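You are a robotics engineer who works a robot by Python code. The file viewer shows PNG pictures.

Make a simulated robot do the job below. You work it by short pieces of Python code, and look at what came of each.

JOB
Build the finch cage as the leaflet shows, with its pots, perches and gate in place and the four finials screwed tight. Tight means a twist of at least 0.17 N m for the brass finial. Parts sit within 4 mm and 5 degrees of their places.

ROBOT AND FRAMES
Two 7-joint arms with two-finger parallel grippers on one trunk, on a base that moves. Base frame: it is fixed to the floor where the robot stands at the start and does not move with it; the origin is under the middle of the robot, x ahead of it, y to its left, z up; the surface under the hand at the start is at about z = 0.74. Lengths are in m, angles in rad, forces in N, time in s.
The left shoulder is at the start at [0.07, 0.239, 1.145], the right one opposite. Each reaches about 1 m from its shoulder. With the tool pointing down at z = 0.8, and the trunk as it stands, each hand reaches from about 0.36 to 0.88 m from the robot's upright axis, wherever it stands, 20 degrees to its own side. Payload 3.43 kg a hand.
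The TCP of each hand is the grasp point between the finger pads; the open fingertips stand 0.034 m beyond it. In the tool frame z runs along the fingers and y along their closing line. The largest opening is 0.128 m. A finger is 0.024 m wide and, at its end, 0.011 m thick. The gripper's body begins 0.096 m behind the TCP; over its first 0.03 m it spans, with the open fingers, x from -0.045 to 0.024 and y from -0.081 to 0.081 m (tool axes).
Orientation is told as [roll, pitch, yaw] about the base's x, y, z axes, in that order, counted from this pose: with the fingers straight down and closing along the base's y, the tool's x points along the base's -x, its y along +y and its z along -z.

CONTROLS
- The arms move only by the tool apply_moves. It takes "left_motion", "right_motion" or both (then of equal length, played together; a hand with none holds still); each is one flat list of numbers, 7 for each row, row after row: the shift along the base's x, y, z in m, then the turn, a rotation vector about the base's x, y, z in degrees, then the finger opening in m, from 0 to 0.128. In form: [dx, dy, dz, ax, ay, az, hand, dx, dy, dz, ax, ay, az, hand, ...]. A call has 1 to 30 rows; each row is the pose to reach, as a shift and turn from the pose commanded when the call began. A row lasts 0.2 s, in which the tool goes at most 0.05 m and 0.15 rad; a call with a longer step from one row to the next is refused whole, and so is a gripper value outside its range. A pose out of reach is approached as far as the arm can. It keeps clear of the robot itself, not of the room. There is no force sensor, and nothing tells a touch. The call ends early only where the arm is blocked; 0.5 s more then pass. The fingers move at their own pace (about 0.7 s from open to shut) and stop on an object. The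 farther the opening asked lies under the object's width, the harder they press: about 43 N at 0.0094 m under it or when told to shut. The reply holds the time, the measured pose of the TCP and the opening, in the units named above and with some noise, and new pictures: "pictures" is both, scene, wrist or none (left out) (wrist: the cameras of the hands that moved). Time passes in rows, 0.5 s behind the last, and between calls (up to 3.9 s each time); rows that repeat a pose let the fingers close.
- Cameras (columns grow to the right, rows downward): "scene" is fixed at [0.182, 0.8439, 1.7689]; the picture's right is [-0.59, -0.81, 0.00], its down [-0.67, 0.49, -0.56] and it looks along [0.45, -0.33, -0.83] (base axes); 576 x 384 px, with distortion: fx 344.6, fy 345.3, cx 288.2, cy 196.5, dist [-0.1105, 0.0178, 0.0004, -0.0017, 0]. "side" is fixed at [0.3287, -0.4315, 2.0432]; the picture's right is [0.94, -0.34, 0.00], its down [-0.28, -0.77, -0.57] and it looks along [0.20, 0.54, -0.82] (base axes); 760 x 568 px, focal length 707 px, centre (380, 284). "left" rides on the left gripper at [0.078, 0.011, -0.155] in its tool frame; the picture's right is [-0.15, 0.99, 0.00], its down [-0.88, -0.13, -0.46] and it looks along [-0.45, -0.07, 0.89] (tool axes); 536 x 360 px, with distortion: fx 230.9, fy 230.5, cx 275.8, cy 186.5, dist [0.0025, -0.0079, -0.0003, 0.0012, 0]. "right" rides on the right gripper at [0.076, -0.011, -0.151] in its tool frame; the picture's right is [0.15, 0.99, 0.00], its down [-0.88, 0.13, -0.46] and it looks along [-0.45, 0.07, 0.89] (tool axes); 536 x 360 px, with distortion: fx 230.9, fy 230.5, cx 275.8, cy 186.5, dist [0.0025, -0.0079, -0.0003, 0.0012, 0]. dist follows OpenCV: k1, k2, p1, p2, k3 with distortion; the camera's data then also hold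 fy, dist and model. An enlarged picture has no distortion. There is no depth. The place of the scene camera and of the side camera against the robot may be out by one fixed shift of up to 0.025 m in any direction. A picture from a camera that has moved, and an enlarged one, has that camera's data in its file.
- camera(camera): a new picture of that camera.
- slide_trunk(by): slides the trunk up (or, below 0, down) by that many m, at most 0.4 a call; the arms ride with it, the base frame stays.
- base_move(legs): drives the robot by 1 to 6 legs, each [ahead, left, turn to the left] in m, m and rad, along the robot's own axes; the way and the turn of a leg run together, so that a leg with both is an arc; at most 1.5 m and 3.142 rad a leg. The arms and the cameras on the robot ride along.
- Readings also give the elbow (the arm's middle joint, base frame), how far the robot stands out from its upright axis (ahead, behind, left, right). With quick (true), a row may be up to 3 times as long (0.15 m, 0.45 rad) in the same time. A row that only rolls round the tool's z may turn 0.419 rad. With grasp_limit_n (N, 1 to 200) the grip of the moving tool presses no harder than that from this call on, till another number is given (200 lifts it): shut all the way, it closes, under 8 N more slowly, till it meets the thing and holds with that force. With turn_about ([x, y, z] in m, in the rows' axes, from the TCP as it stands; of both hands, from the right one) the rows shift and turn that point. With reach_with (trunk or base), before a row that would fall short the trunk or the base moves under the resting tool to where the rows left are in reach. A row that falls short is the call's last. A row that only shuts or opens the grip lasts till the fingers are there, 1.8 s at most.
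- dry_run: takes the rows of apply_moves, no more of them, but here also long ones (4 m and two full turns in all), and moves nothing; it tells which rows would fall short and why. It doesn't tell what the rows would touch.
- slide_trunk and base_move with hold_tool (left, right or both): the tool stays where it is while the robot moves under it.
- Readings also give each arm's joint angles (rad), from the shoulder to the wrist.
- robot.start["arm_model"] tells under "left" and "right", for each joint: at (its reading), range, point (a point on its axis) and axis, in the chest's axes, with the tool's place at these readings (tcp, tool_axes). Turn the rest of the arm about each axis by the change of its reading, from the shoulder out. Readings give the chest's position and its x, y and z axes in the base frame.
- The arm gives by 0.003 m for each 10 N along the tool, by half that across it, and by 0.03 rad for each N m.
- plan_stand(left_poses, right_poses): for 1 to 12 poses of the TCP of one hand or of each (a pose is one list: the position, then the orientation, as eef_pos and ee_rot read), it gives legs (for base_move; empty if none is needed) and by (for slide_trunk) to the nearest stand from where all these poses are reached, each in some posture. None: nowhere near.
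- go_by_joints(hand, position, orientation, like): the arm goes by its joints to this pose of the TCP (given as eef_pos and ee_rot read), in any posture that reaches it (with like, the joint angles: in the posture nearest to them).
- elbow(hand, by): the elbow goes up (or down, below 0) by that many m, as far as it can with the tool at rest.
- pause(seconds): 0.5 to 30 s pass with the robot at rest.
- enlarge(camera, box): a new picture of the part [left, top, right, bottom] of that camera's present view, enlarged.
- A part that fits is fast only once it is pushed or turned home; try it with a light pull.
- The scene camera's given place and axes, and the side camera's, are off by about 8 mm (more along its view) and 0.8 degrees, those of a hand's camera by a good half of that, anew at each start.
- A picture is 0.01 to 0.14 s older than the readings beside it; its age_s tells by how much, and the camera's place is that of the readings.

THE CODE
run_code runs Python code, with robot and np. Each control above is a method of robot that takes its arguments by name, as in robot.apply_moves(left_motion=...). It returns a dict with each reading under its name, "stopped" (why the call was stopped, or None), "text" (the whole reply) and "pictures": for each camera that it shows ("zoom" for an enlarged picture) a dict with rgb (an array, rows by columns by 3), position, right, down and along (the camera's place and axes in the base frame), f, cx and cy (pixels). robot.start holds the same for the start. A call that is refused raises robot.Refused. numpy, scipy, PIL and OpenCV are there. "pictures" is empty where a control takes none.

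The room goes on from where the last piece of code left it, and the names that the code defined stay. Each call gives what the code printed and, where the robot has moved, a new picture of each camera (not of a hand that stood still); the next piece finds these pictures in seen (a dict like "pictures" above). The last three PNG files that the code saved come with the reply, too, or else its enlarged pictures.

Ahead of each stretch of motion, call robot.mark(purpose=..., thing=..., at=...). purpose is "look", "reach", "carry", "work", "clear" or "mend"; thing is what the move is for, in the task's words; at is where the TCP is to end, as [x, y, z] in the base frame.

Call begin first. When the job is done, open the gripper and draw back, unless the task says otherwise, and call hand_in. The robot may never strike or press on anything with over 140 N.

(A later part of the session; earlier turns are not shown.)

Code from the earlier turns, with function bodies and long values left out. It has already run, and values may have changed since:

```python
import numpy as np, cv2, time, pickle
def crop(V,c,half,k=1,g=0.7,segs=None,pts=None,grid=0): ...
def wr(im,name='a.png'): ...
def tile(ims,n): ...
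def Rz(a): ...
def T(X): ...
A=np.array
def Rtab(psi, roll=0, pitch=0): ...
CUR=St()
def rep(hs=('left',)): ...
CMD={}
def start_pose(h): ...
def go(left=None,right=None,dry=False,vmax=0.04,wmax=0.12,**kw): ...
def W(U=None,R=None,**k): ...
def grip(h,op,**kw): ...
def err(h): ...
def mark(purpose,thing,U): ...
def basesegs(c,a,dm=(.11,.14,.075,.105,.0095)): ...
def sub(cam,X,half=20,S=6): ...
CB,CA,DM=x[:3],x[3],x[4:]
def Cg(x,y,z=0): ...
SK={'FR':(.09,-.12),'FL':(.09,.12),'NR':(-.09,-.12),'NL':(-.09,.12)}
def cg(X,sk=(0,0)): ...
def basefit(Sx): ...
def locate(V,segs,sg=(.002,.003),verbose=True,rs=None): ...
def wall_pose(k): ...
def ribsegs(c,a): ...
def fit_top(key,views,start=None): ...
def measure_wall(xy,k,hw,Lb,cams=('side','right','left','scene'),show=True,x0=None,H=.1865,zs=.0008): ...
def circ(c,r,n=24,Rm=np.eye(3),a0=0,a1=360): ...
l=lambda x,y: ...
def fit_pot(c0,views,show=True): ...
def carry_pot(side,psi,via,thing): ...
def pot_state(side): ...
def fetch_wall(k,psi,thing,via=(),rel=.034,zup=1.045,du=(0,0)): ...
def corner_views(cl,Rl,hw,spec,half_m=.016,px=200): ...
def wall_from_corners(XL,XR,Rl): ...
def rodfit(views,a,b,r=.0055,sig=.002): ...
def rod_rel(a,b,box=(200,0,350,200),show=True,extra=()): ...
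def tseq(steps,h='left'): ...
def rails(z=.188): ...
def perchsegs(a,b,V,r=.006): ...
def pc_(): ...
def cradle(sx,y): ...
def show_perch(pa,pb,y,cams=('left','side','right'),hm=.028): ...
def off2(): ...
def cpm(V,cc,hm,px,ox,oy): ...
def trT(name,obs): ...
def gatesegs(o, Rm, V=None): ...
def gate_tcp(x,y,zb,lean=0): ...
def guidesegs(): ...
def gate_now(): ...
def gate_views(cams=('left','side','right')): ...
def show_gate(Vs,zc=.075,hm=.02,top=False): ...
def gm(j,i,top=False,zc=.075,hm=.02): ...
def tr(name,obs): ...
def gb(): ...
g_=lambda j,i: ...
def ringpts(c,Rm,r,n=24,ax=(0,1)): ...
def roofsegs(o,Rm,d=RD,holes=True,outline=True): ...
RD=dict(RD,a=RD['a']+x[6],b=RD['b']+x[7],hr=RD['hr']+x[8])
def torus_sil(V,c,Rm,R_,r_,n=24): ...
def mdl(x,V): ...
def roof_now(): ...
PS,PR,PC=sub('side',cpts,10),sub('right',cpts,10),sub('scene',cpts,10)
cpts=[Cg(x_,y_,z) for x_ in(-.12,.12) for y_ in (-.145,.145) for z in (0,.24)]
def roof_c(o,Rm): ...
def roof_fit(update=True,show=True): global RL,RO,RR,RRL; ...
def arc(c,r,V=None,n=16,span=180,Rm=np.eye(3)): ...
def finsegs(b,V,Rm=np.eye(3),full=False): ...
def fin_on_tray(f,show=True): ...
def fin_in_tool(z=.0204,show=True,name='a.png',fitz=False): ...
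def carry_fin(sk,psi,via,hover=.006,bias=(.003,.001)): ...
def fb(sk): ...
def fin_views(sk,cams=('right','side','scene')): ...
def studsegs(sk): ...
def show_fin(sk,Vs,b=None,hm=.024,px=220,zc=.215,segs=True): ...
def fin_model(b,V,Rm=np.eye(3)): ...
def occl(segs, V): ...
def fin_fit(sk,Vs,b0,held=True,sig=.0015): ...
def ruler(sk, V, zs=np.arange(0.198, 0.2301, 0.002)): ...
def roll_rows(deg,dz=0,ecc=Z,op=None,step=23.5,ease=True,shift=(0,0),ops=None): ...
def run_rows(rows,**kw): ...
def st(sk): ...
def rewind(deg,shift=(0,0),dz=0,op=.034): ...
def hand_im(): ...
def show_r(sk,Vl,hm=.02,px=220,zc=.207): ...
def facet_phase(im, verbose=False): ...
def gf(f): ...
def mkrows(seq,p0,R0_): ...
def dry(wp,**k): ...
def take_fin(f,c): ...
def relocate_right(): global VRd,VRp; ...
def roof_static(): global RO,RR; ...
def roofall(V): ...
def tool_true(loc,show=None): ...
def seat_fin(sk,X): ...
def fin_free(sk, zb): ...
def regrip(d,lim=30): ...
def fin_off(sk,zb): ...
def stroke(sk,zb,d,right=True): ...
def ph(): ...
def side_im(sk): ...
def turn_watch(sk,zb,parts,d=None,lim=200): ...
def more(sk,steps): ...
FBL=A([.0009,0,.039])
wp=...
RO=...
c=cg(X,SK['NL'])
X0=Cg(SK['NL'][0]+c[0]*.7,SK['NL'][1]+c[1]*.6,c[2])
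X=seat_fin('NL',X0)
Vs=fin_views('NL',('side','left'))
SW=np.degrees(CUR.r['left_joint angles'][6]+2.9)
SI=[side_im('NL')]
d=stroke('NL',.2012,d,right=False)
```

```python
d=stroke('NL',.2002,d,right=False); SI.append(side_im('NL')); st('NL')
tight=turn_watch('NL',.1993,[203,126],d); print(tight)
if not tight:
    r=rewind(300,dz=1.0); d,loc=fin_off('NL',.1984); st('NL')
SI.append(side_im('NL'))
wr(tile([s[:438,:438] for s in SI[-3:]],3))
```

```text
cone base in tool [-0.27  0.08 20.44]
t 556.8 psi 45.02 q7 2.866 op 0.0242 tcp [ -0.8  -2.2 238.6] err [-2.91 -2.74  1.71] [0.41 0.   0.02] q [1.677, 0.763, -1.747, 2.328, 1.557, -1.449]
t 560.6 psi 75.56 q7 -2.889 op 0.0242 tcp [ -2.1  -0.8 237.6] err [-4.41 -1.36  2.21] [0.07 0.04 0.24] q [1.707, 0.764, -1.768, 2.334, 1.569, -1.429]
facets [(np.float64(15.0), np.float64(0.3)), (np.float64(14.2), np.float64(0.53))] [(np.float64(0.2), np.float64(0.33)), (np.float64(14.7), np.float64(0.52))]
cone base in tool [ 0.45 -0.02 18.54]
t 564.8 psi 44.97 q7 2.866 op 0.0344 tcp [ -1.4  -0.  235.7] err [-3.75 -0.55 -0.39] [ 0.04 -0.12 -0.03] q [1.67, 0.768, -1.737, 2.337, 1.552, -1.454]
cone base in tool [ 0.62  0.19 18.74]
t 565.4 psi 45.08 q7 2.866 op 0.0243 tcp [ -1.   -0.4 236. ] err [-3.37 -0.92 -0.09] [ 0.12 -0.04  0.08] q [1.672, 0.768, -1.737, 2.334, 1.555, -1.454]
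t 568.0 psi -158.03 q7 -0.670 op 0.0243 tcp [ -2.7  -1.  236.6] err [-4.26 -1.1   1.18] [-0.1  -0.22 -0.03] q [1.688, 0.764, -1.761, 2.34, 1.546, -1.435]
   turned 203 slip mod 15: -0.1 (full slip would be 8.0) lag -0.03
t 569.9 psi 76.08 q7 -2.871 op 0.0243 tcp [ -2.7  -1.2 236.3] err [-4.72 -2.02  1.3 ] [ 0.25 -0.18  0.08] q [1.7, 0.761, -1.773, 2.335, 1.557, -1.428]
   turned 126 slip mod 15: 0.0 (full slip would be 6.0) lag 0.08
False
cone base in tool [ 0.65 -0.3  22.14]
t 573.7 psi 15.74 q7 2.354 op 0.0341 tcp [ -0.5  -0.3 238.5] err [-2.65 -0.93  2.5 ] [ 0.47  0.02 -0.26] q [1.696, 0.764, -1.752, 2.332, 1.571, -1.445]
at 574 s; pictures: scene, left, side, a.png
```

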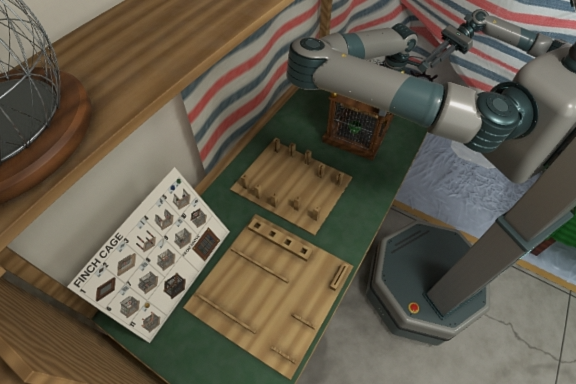

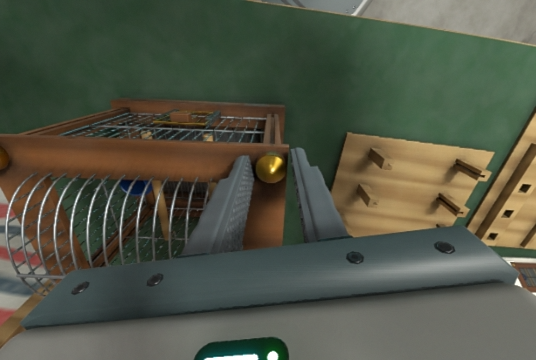

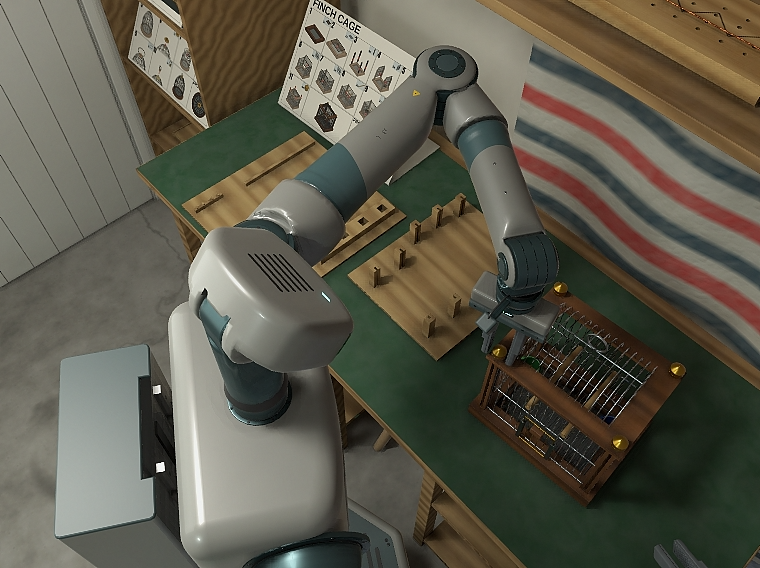

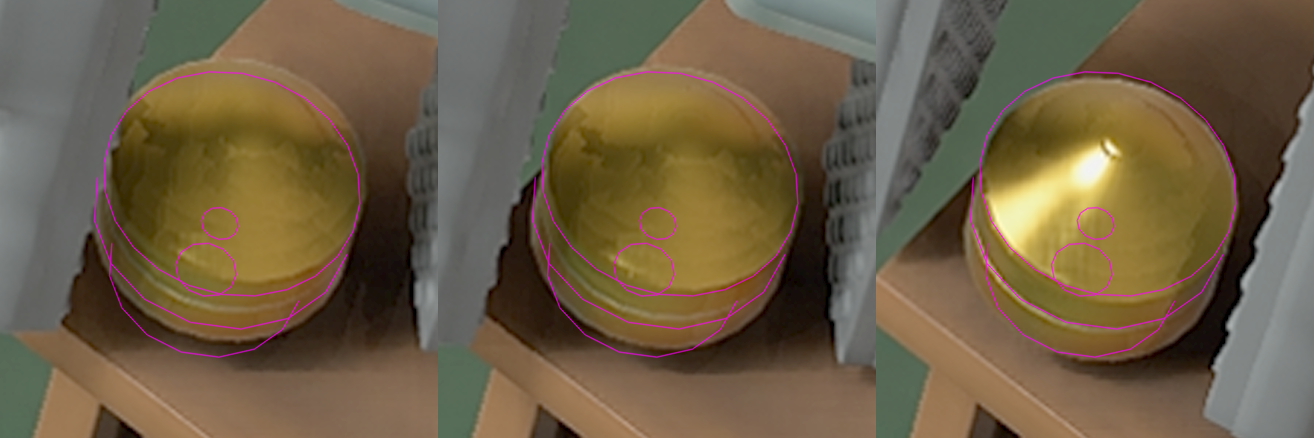

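```python
tight=turn_watch('NL',.1984,[128,53,53,38],d); print(tight)
if tight and err('left')[1][2]<.6 and CUR.r['left_joint angles'][6]>-2.35: more('NL',[23,8])
Sx=sub('side',cpts,8); Sx.d=PS.d.copy(); x=basefit(Sx); wr(np.hstack([cv2.resize(side_im('NL'),(440,440)),cv2.resize(hand_im(),(440,440))]))
```

```text
cone base in tool [-0.07 -0.01 21.84]
t 574.8 psi 16.15 q7 2.367 op 0.0241 tcp [ -1.2  -0.5 238.2] err [-2.92 -0.87  2.2 ] [0.42 0.   0.15] q [1.696, 0.763, -1.752, 2.335, 1.571, -1.445]
t 576.8 psi -111.91 q7 0.131 op 0.0241 tcp [ -0.8  -0.2 237.8] err [-2.62 -0.55  2.23] [ 0.17 -0.19  0.09] q [1.682, 0.766, -1.758, 2.337, 1.548, -1.438]
   turned 128 slip mod 15: -0.2 (full slip would be 8.0) lag 0.09
t 578.0 psi -165.02 q7 -0.798 op 0.0247 tcp [ -1.9   0.  237.6] err [-3.79 -0.37  2.21] [ 0.01 -0.06 -0.02] q [1.691, 0.768, -1.759, 2.337, 1.557, -1.436]
   turned 53 slip mod 15: -1.3 (full slip would be 8.0) lag -0.02
t 579.2 psi 142.48 q7 -1.712 op 0.0240 tcp [ -1.7  -0.2 237.1] err [-3.54 -0.53  1.88] [ 0.14 -0.11  0.48] q [1.681, 0.764, -1.759, 2.334, 1.548, -1.438]
   turned 53 slip mod 15: 3.2 (full slip would be 8.0) lag 0.48
True
t 580.1 psi 119.91 q7 -2.114 op 0.0247 tcp [ -1.5  -1.4 236.4] err [-3.27 -1.72  1.18] [0.19 0.24 0.91] q [1.702, 0.764, -1.772, 2.33, 1.566, -1.428]
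   turned 23 slip mod 15: 7.6 (full slip would be 8.0) lag 0.91
t 580.8 psi 111.54 q7 -2.258 op 0.0248 tcp [ -1.8  -0.8 236.5] err [-3.58 -1.16  1.28] [0.18 0.32 0.54] q [1.7, 0.766, -1.768, 2.334, 1.566, -1.429]
   turned 8 slip mod 15: 8.2 (full slip would be 8.0) lag 0.54
  efit n,med|e|,inl: [('side', 464, 0.21, 0.82)]
base moved [ 0.01 -0.05  0.  ] -0.01
at 581 s; pictures: scene, left, side, a.png
```

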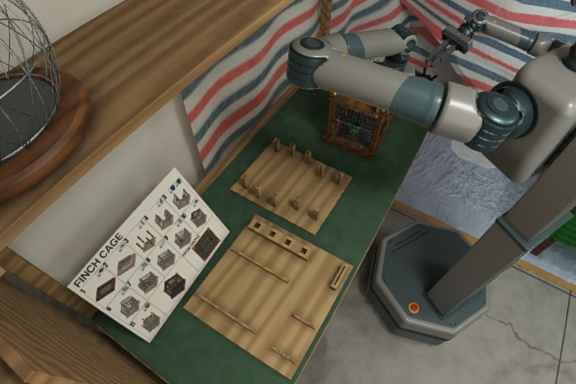

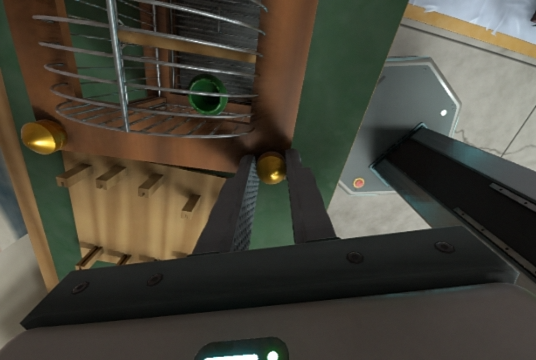

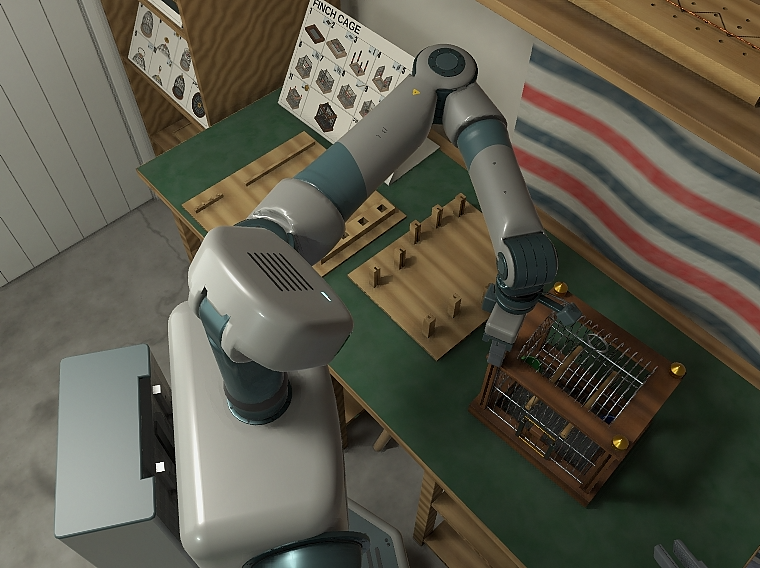

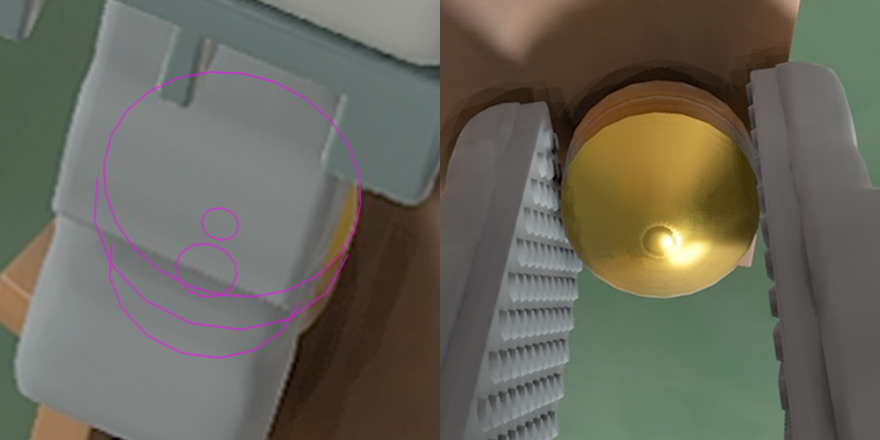

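```python
Up=T(CMD['left'][0]); end=A([.765,-.02,1.08])
wp=[W(Up+[0,0,.04],v=.025,r=.012),W(Up+[.012,.03,.075],op=.06,r=.03),W(end,Rtab(135),op=.128)]
if dry(wp):
    mark('clear','finial',end)
    r=grip('left',.036)
    pr,Rr_=start_pose('right')
    r=go(left=wp,right=[dict(p=pr,R=Rr_,op=.128)]); rep(('left','right'))
cp2=[Cg(x_,y_,z) for x_ in(-.125,.125) for y_ in (-.15,.15) for z in (-.03,.29)]
FS,FC,FR_=sub('side',cp2,4),sub('scene',cp2,4),sub('right',cp2,4)
FS.d=PS.d.copy(); FC.d=PC.d.copy(); locate(FR_,basesegs(CB,CA,DM)); basefit(FS)
wr(crop(FS,FS.proj(Cg(0,0,.11))[0],(720,740),.9,g=.7),'a.png')
wr(crop(FC,FC.proj(Cg(0,0,.13))[0],(290,340),1.7,g=.7),'b.png')
im=FR_.img; s=1300/max(im.shape[:2]); wr((255*(cv2.resize(im,None,fx=s,fy=s,interpolation=cv2.INTER_AREA)/255)**.7).astype(np.uint8),'c.png')
```

```text
9 rows; every row is in reach
left t=584.3 T [ 0.7613 -0.0189  1.0827] rpy [  0.06  -0.06 135.03] op 0.1278 q [1.855, 1.374, -1.691, 2.334, 1.721, -1.646, -2.445] elb [0.698 0.312 1.288] chest z 1.2594
right t=584.3 T [ 0.621  -0.6343  0.9829] rpy [  -0.4    59.99 -118.61] op 0.1277 q [0.833, 0.925, -0.89, 1.653, -1.033, 1.161, -1.21] elb [ 0.184 -0.796  1.087] chest z 1.2594
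  efit n,med|e|,inl: [('right', 399, 0.4, 0.77)]
  efit n,med|e|,inl: [('side', 459, 0.2, 0.81)]
base moved [ 0.02 -0.03  0.  ] -0.0
at 584 s; pictures: scene, right, left, side, a.png, b.png, c.png
```

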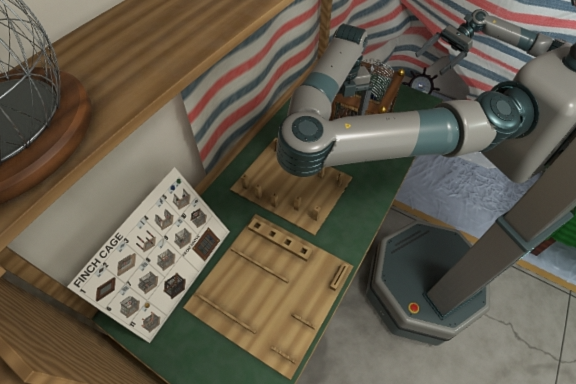

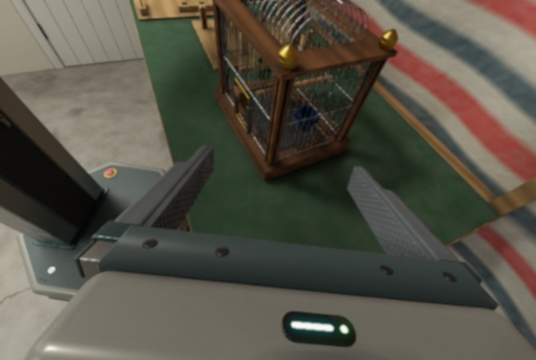

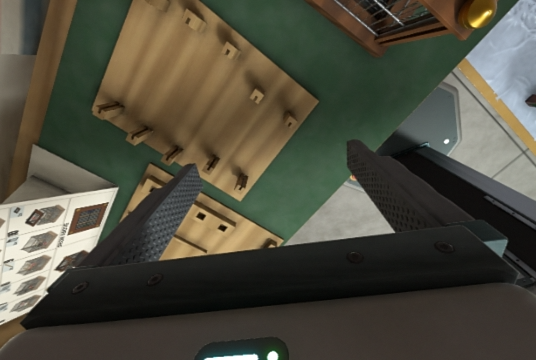

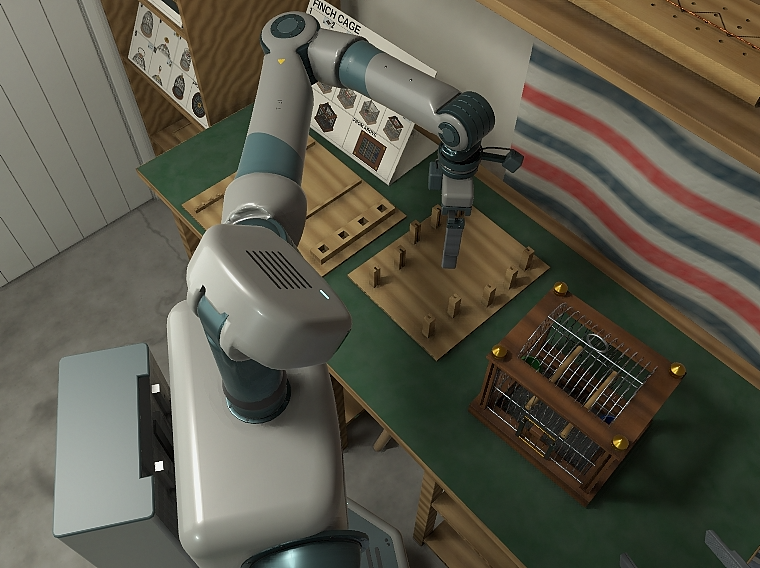

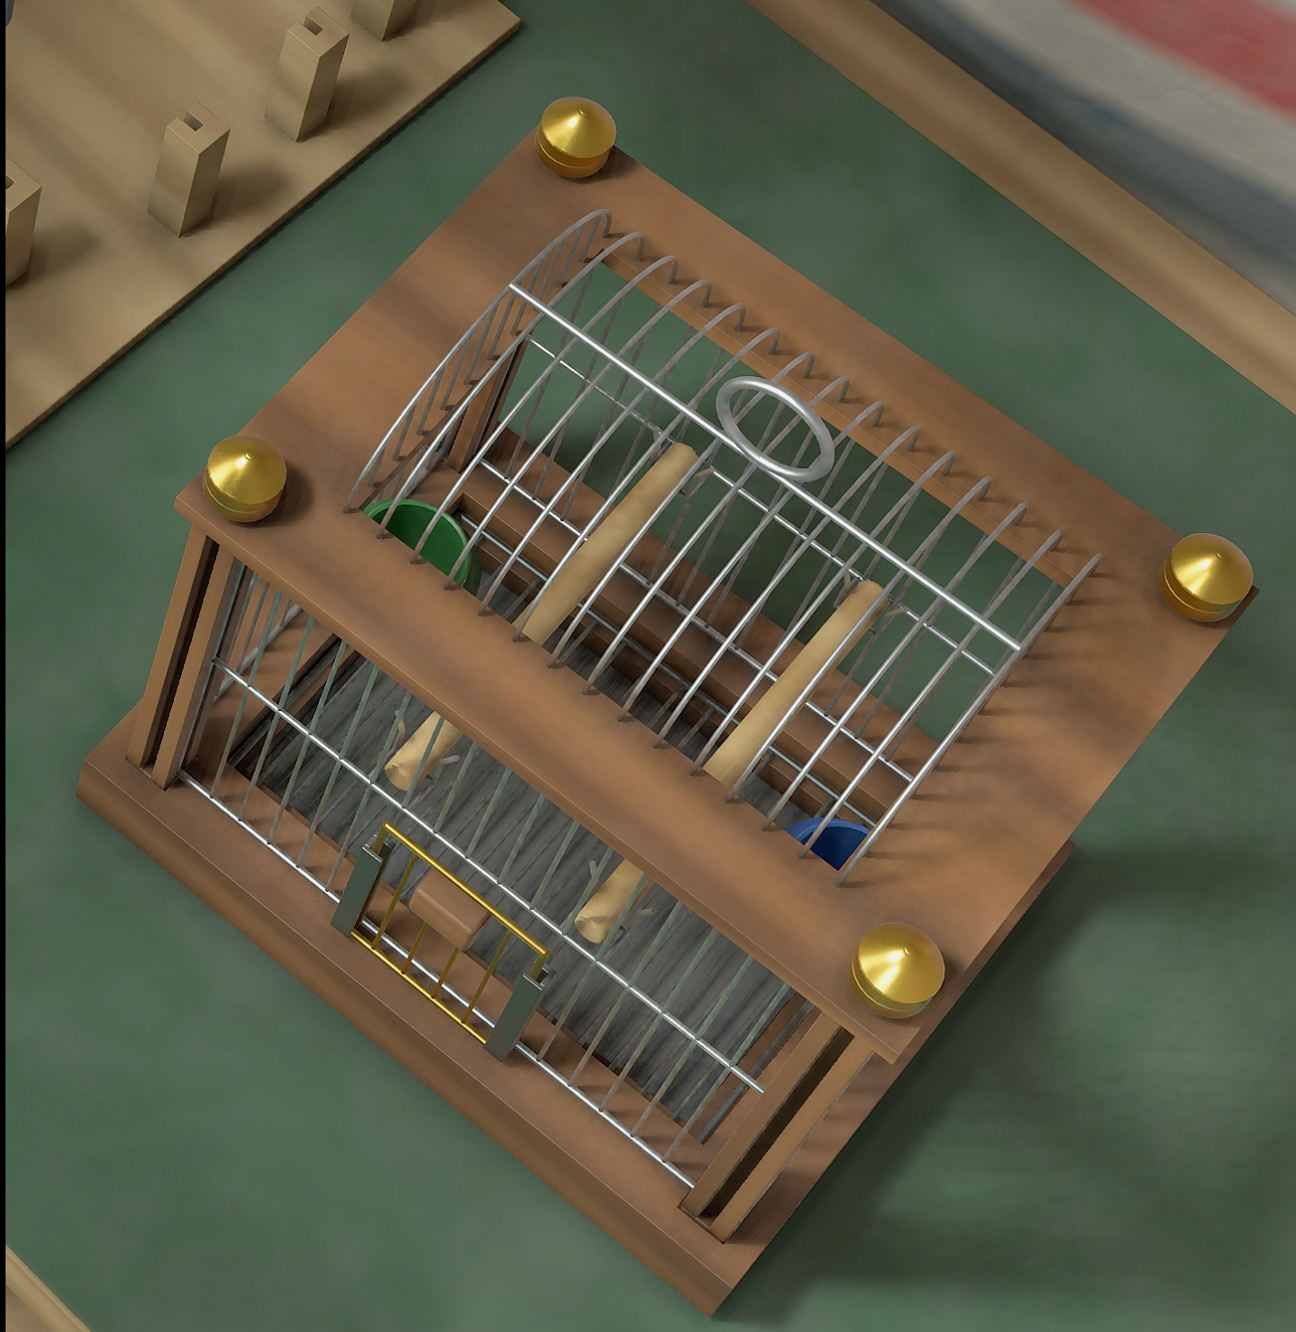

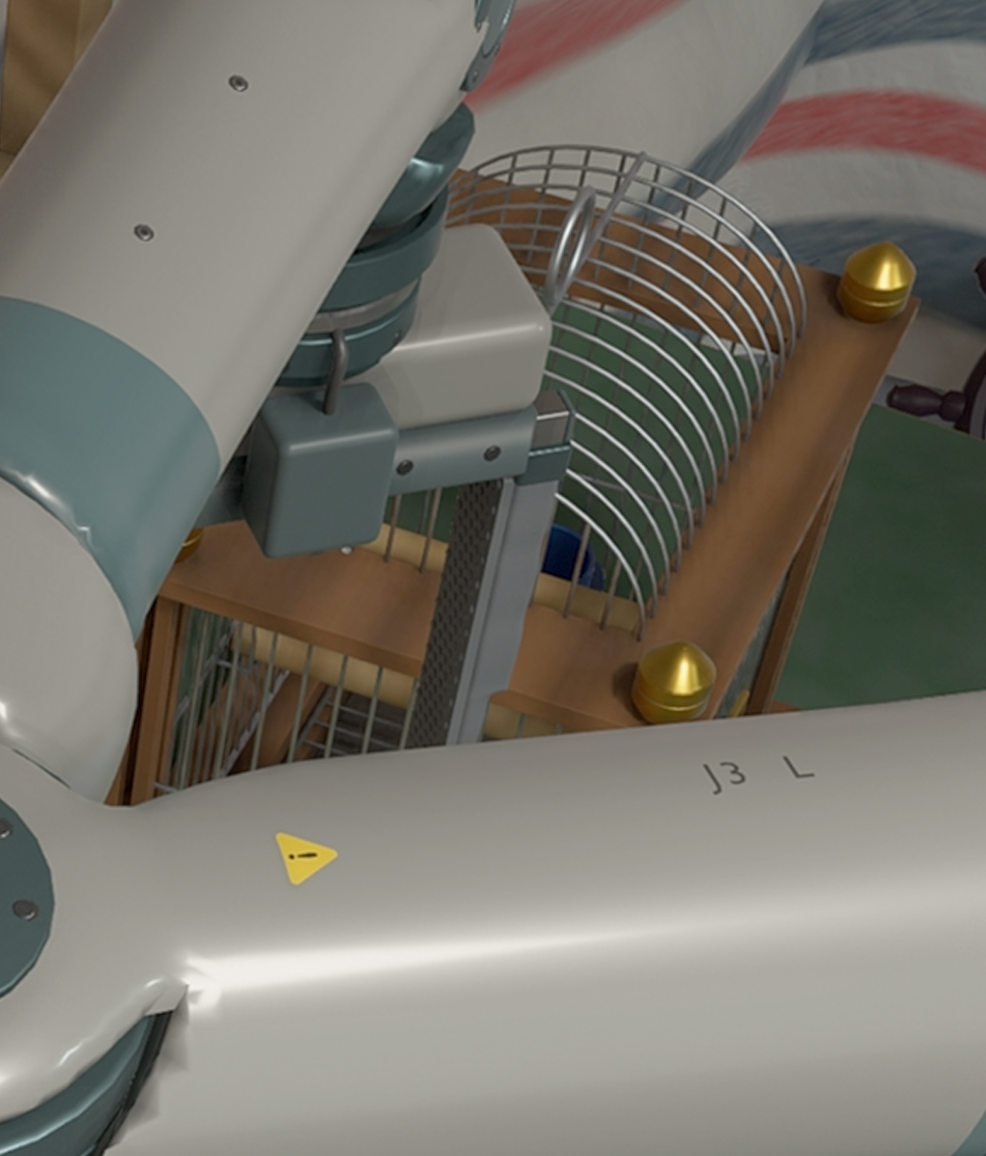

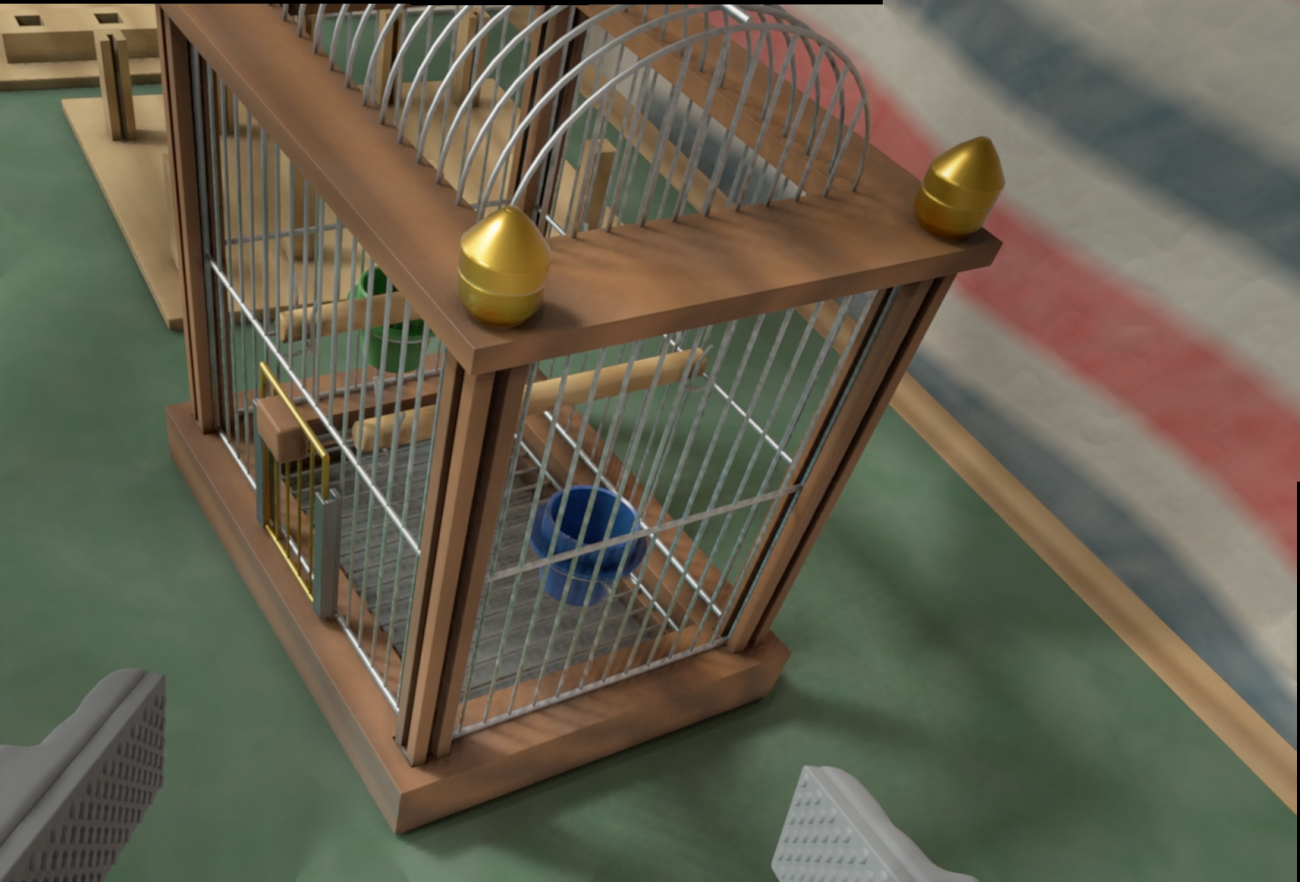

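```python
_=roof_static()
o0,Rm0=Cg(0,0,.1978),Rz(CA)@Rz(-np.pi/2); GH=.0865
def allsegs(V):
    s=roofsegs(o0,Rm0,RD,holes=False)+gatesegs(Cg(-.0965,0,.0015+GH),Rz(CA))[:4]
    for y in (-.039,.039): s+=perchsegs(Cg(-.085,y,.099),Cg(.085,y,.099),V)
    for k_ in SK: s+=finsegs(Cg(*SK[k_],.1975),V)
    return s
ims=[]
for cc in [Cg(*SK[k_],.208) for k_ in ('NL','NR','FL','FR')]+[Cg(-.08,.039,.099),Cg(-.08,-.039,.099),Cg(.08,.039,.099),Cg(.08,-.039,.099),Cg(-.0965,.033,.08),Cg(-.0965,-.033,.08),Cg(-.0965,.025,.003),Cg(-.0965,-.025,.003)]:
    k=np.linalg.norm(cc-FS.pose()[0])/FS.f; half=.022/k; ims.append(crop(FS,FS.proj(cc)[0],half,165/half,g=.6,segs=allsegs(FS)))
wr(tile([i[:328,:328] for i in ims],4),'a.png')
ims=[]
for cc in [Cg(*SK[k_],.208) for k_ in ('NR','FR')]+[Cg(-.08,.039,.099),Cg(-.08,-.039,.099),Cg(.08,-.039,.099),Cg(-.0965,-.033,.08),Cg(0,-.09,.06),Cg(0,.09,.06)]:
    k=np.linalg.norm(cc-FR_.pose()[0])/FR_.f; half=(.04 if abs(cg(cc,(0,0))[2]-.06)<.001 else .025)/k; ims.append(crop(FR_,FR_.proj(cc)[0],half,165/half,g=.6,segs=allsegs(FR_)))
wr(tile([i[:328,:328] for i in ims],4),'b.png')
```

```text
roof (array([  0.61,  -0.27, 197.8 ]), array([0.  , 0.  , 0.05]))
at 584 s; pictures: a.png, b.png
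```

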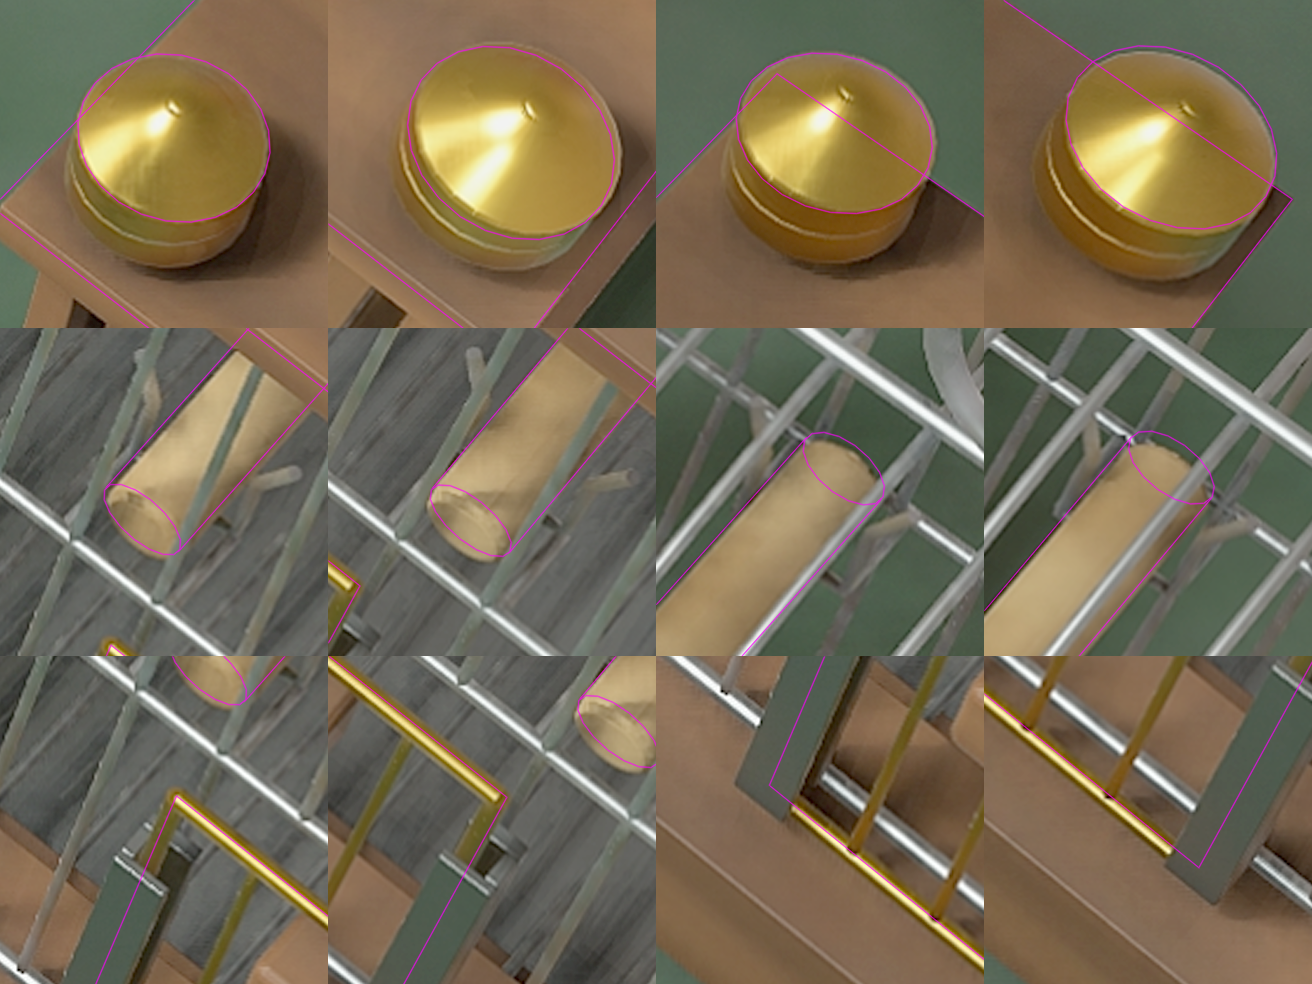

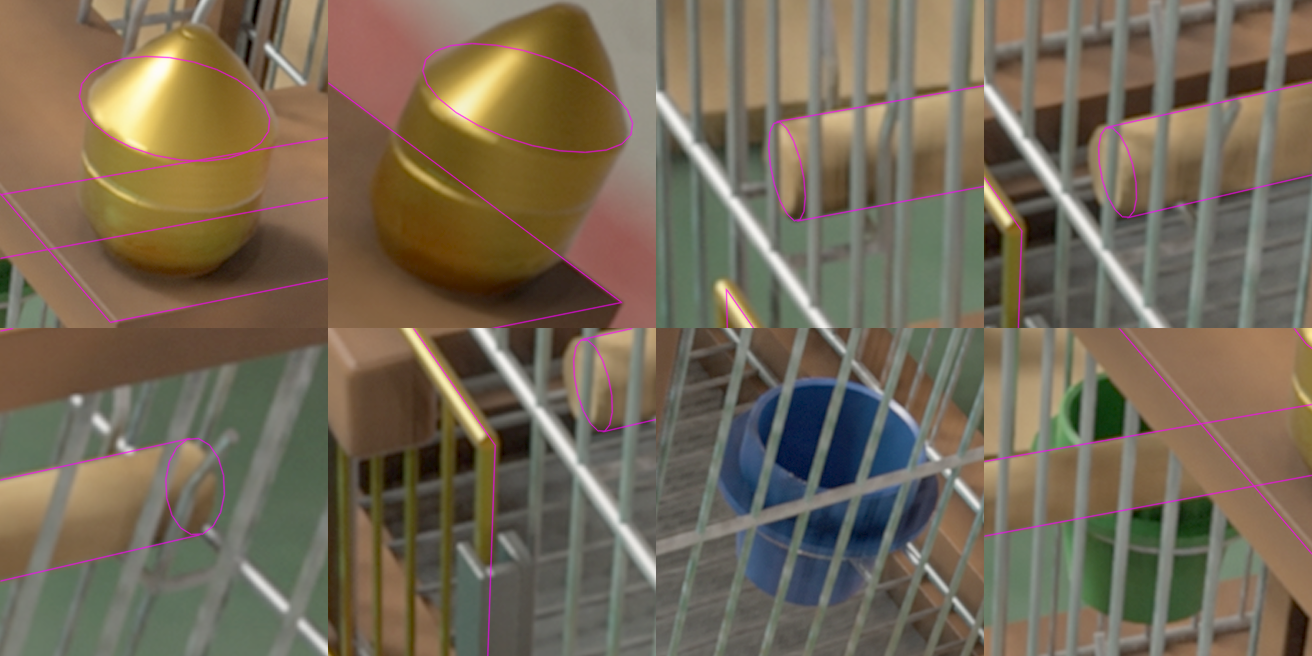

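```python
from PIL import Image
for c in ["side","scene","right"]:
    r = robot.camera(camera=c)
    p = r["pictures"][c]
    Image.fromarray(np.asarray(p["rgb"]).astype(np.uint8)).save(f"final_{c}.png")
print(r["text"][:1500])
```

```text
taken
at 584 s; pictures: final_side.png, final_scene.png, final_right.png
```

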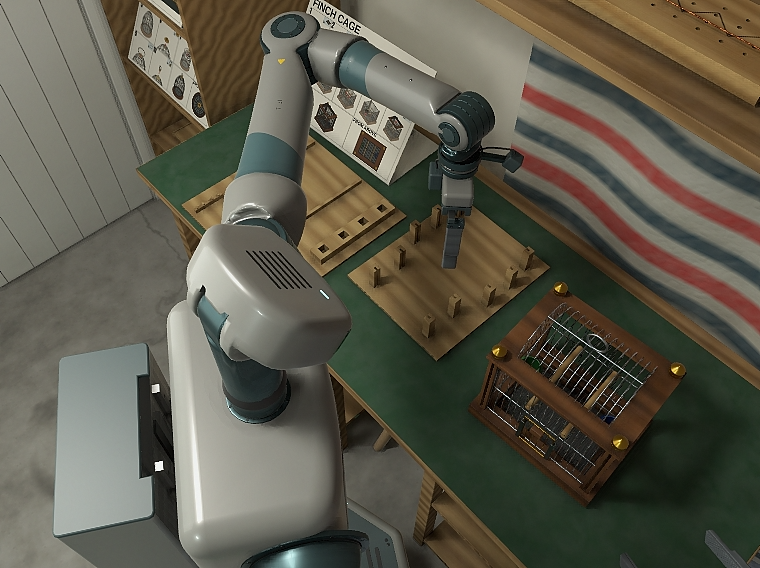

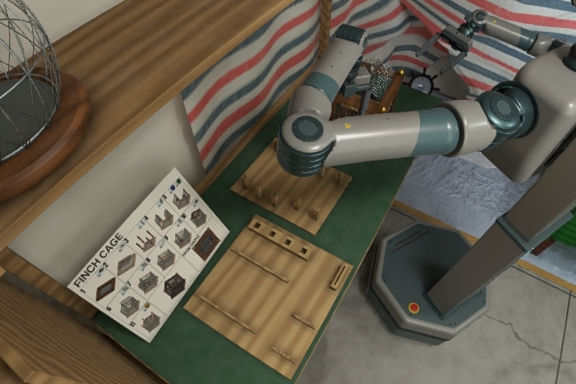

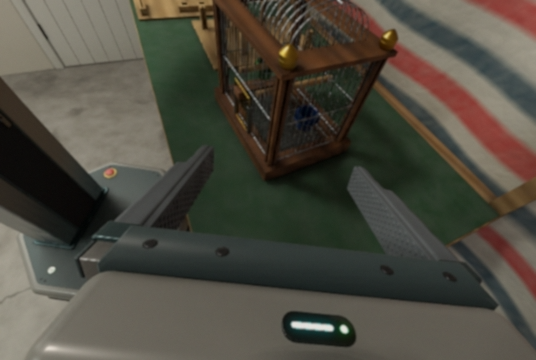

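Request:
hand_in()

```text
Handed in.
```

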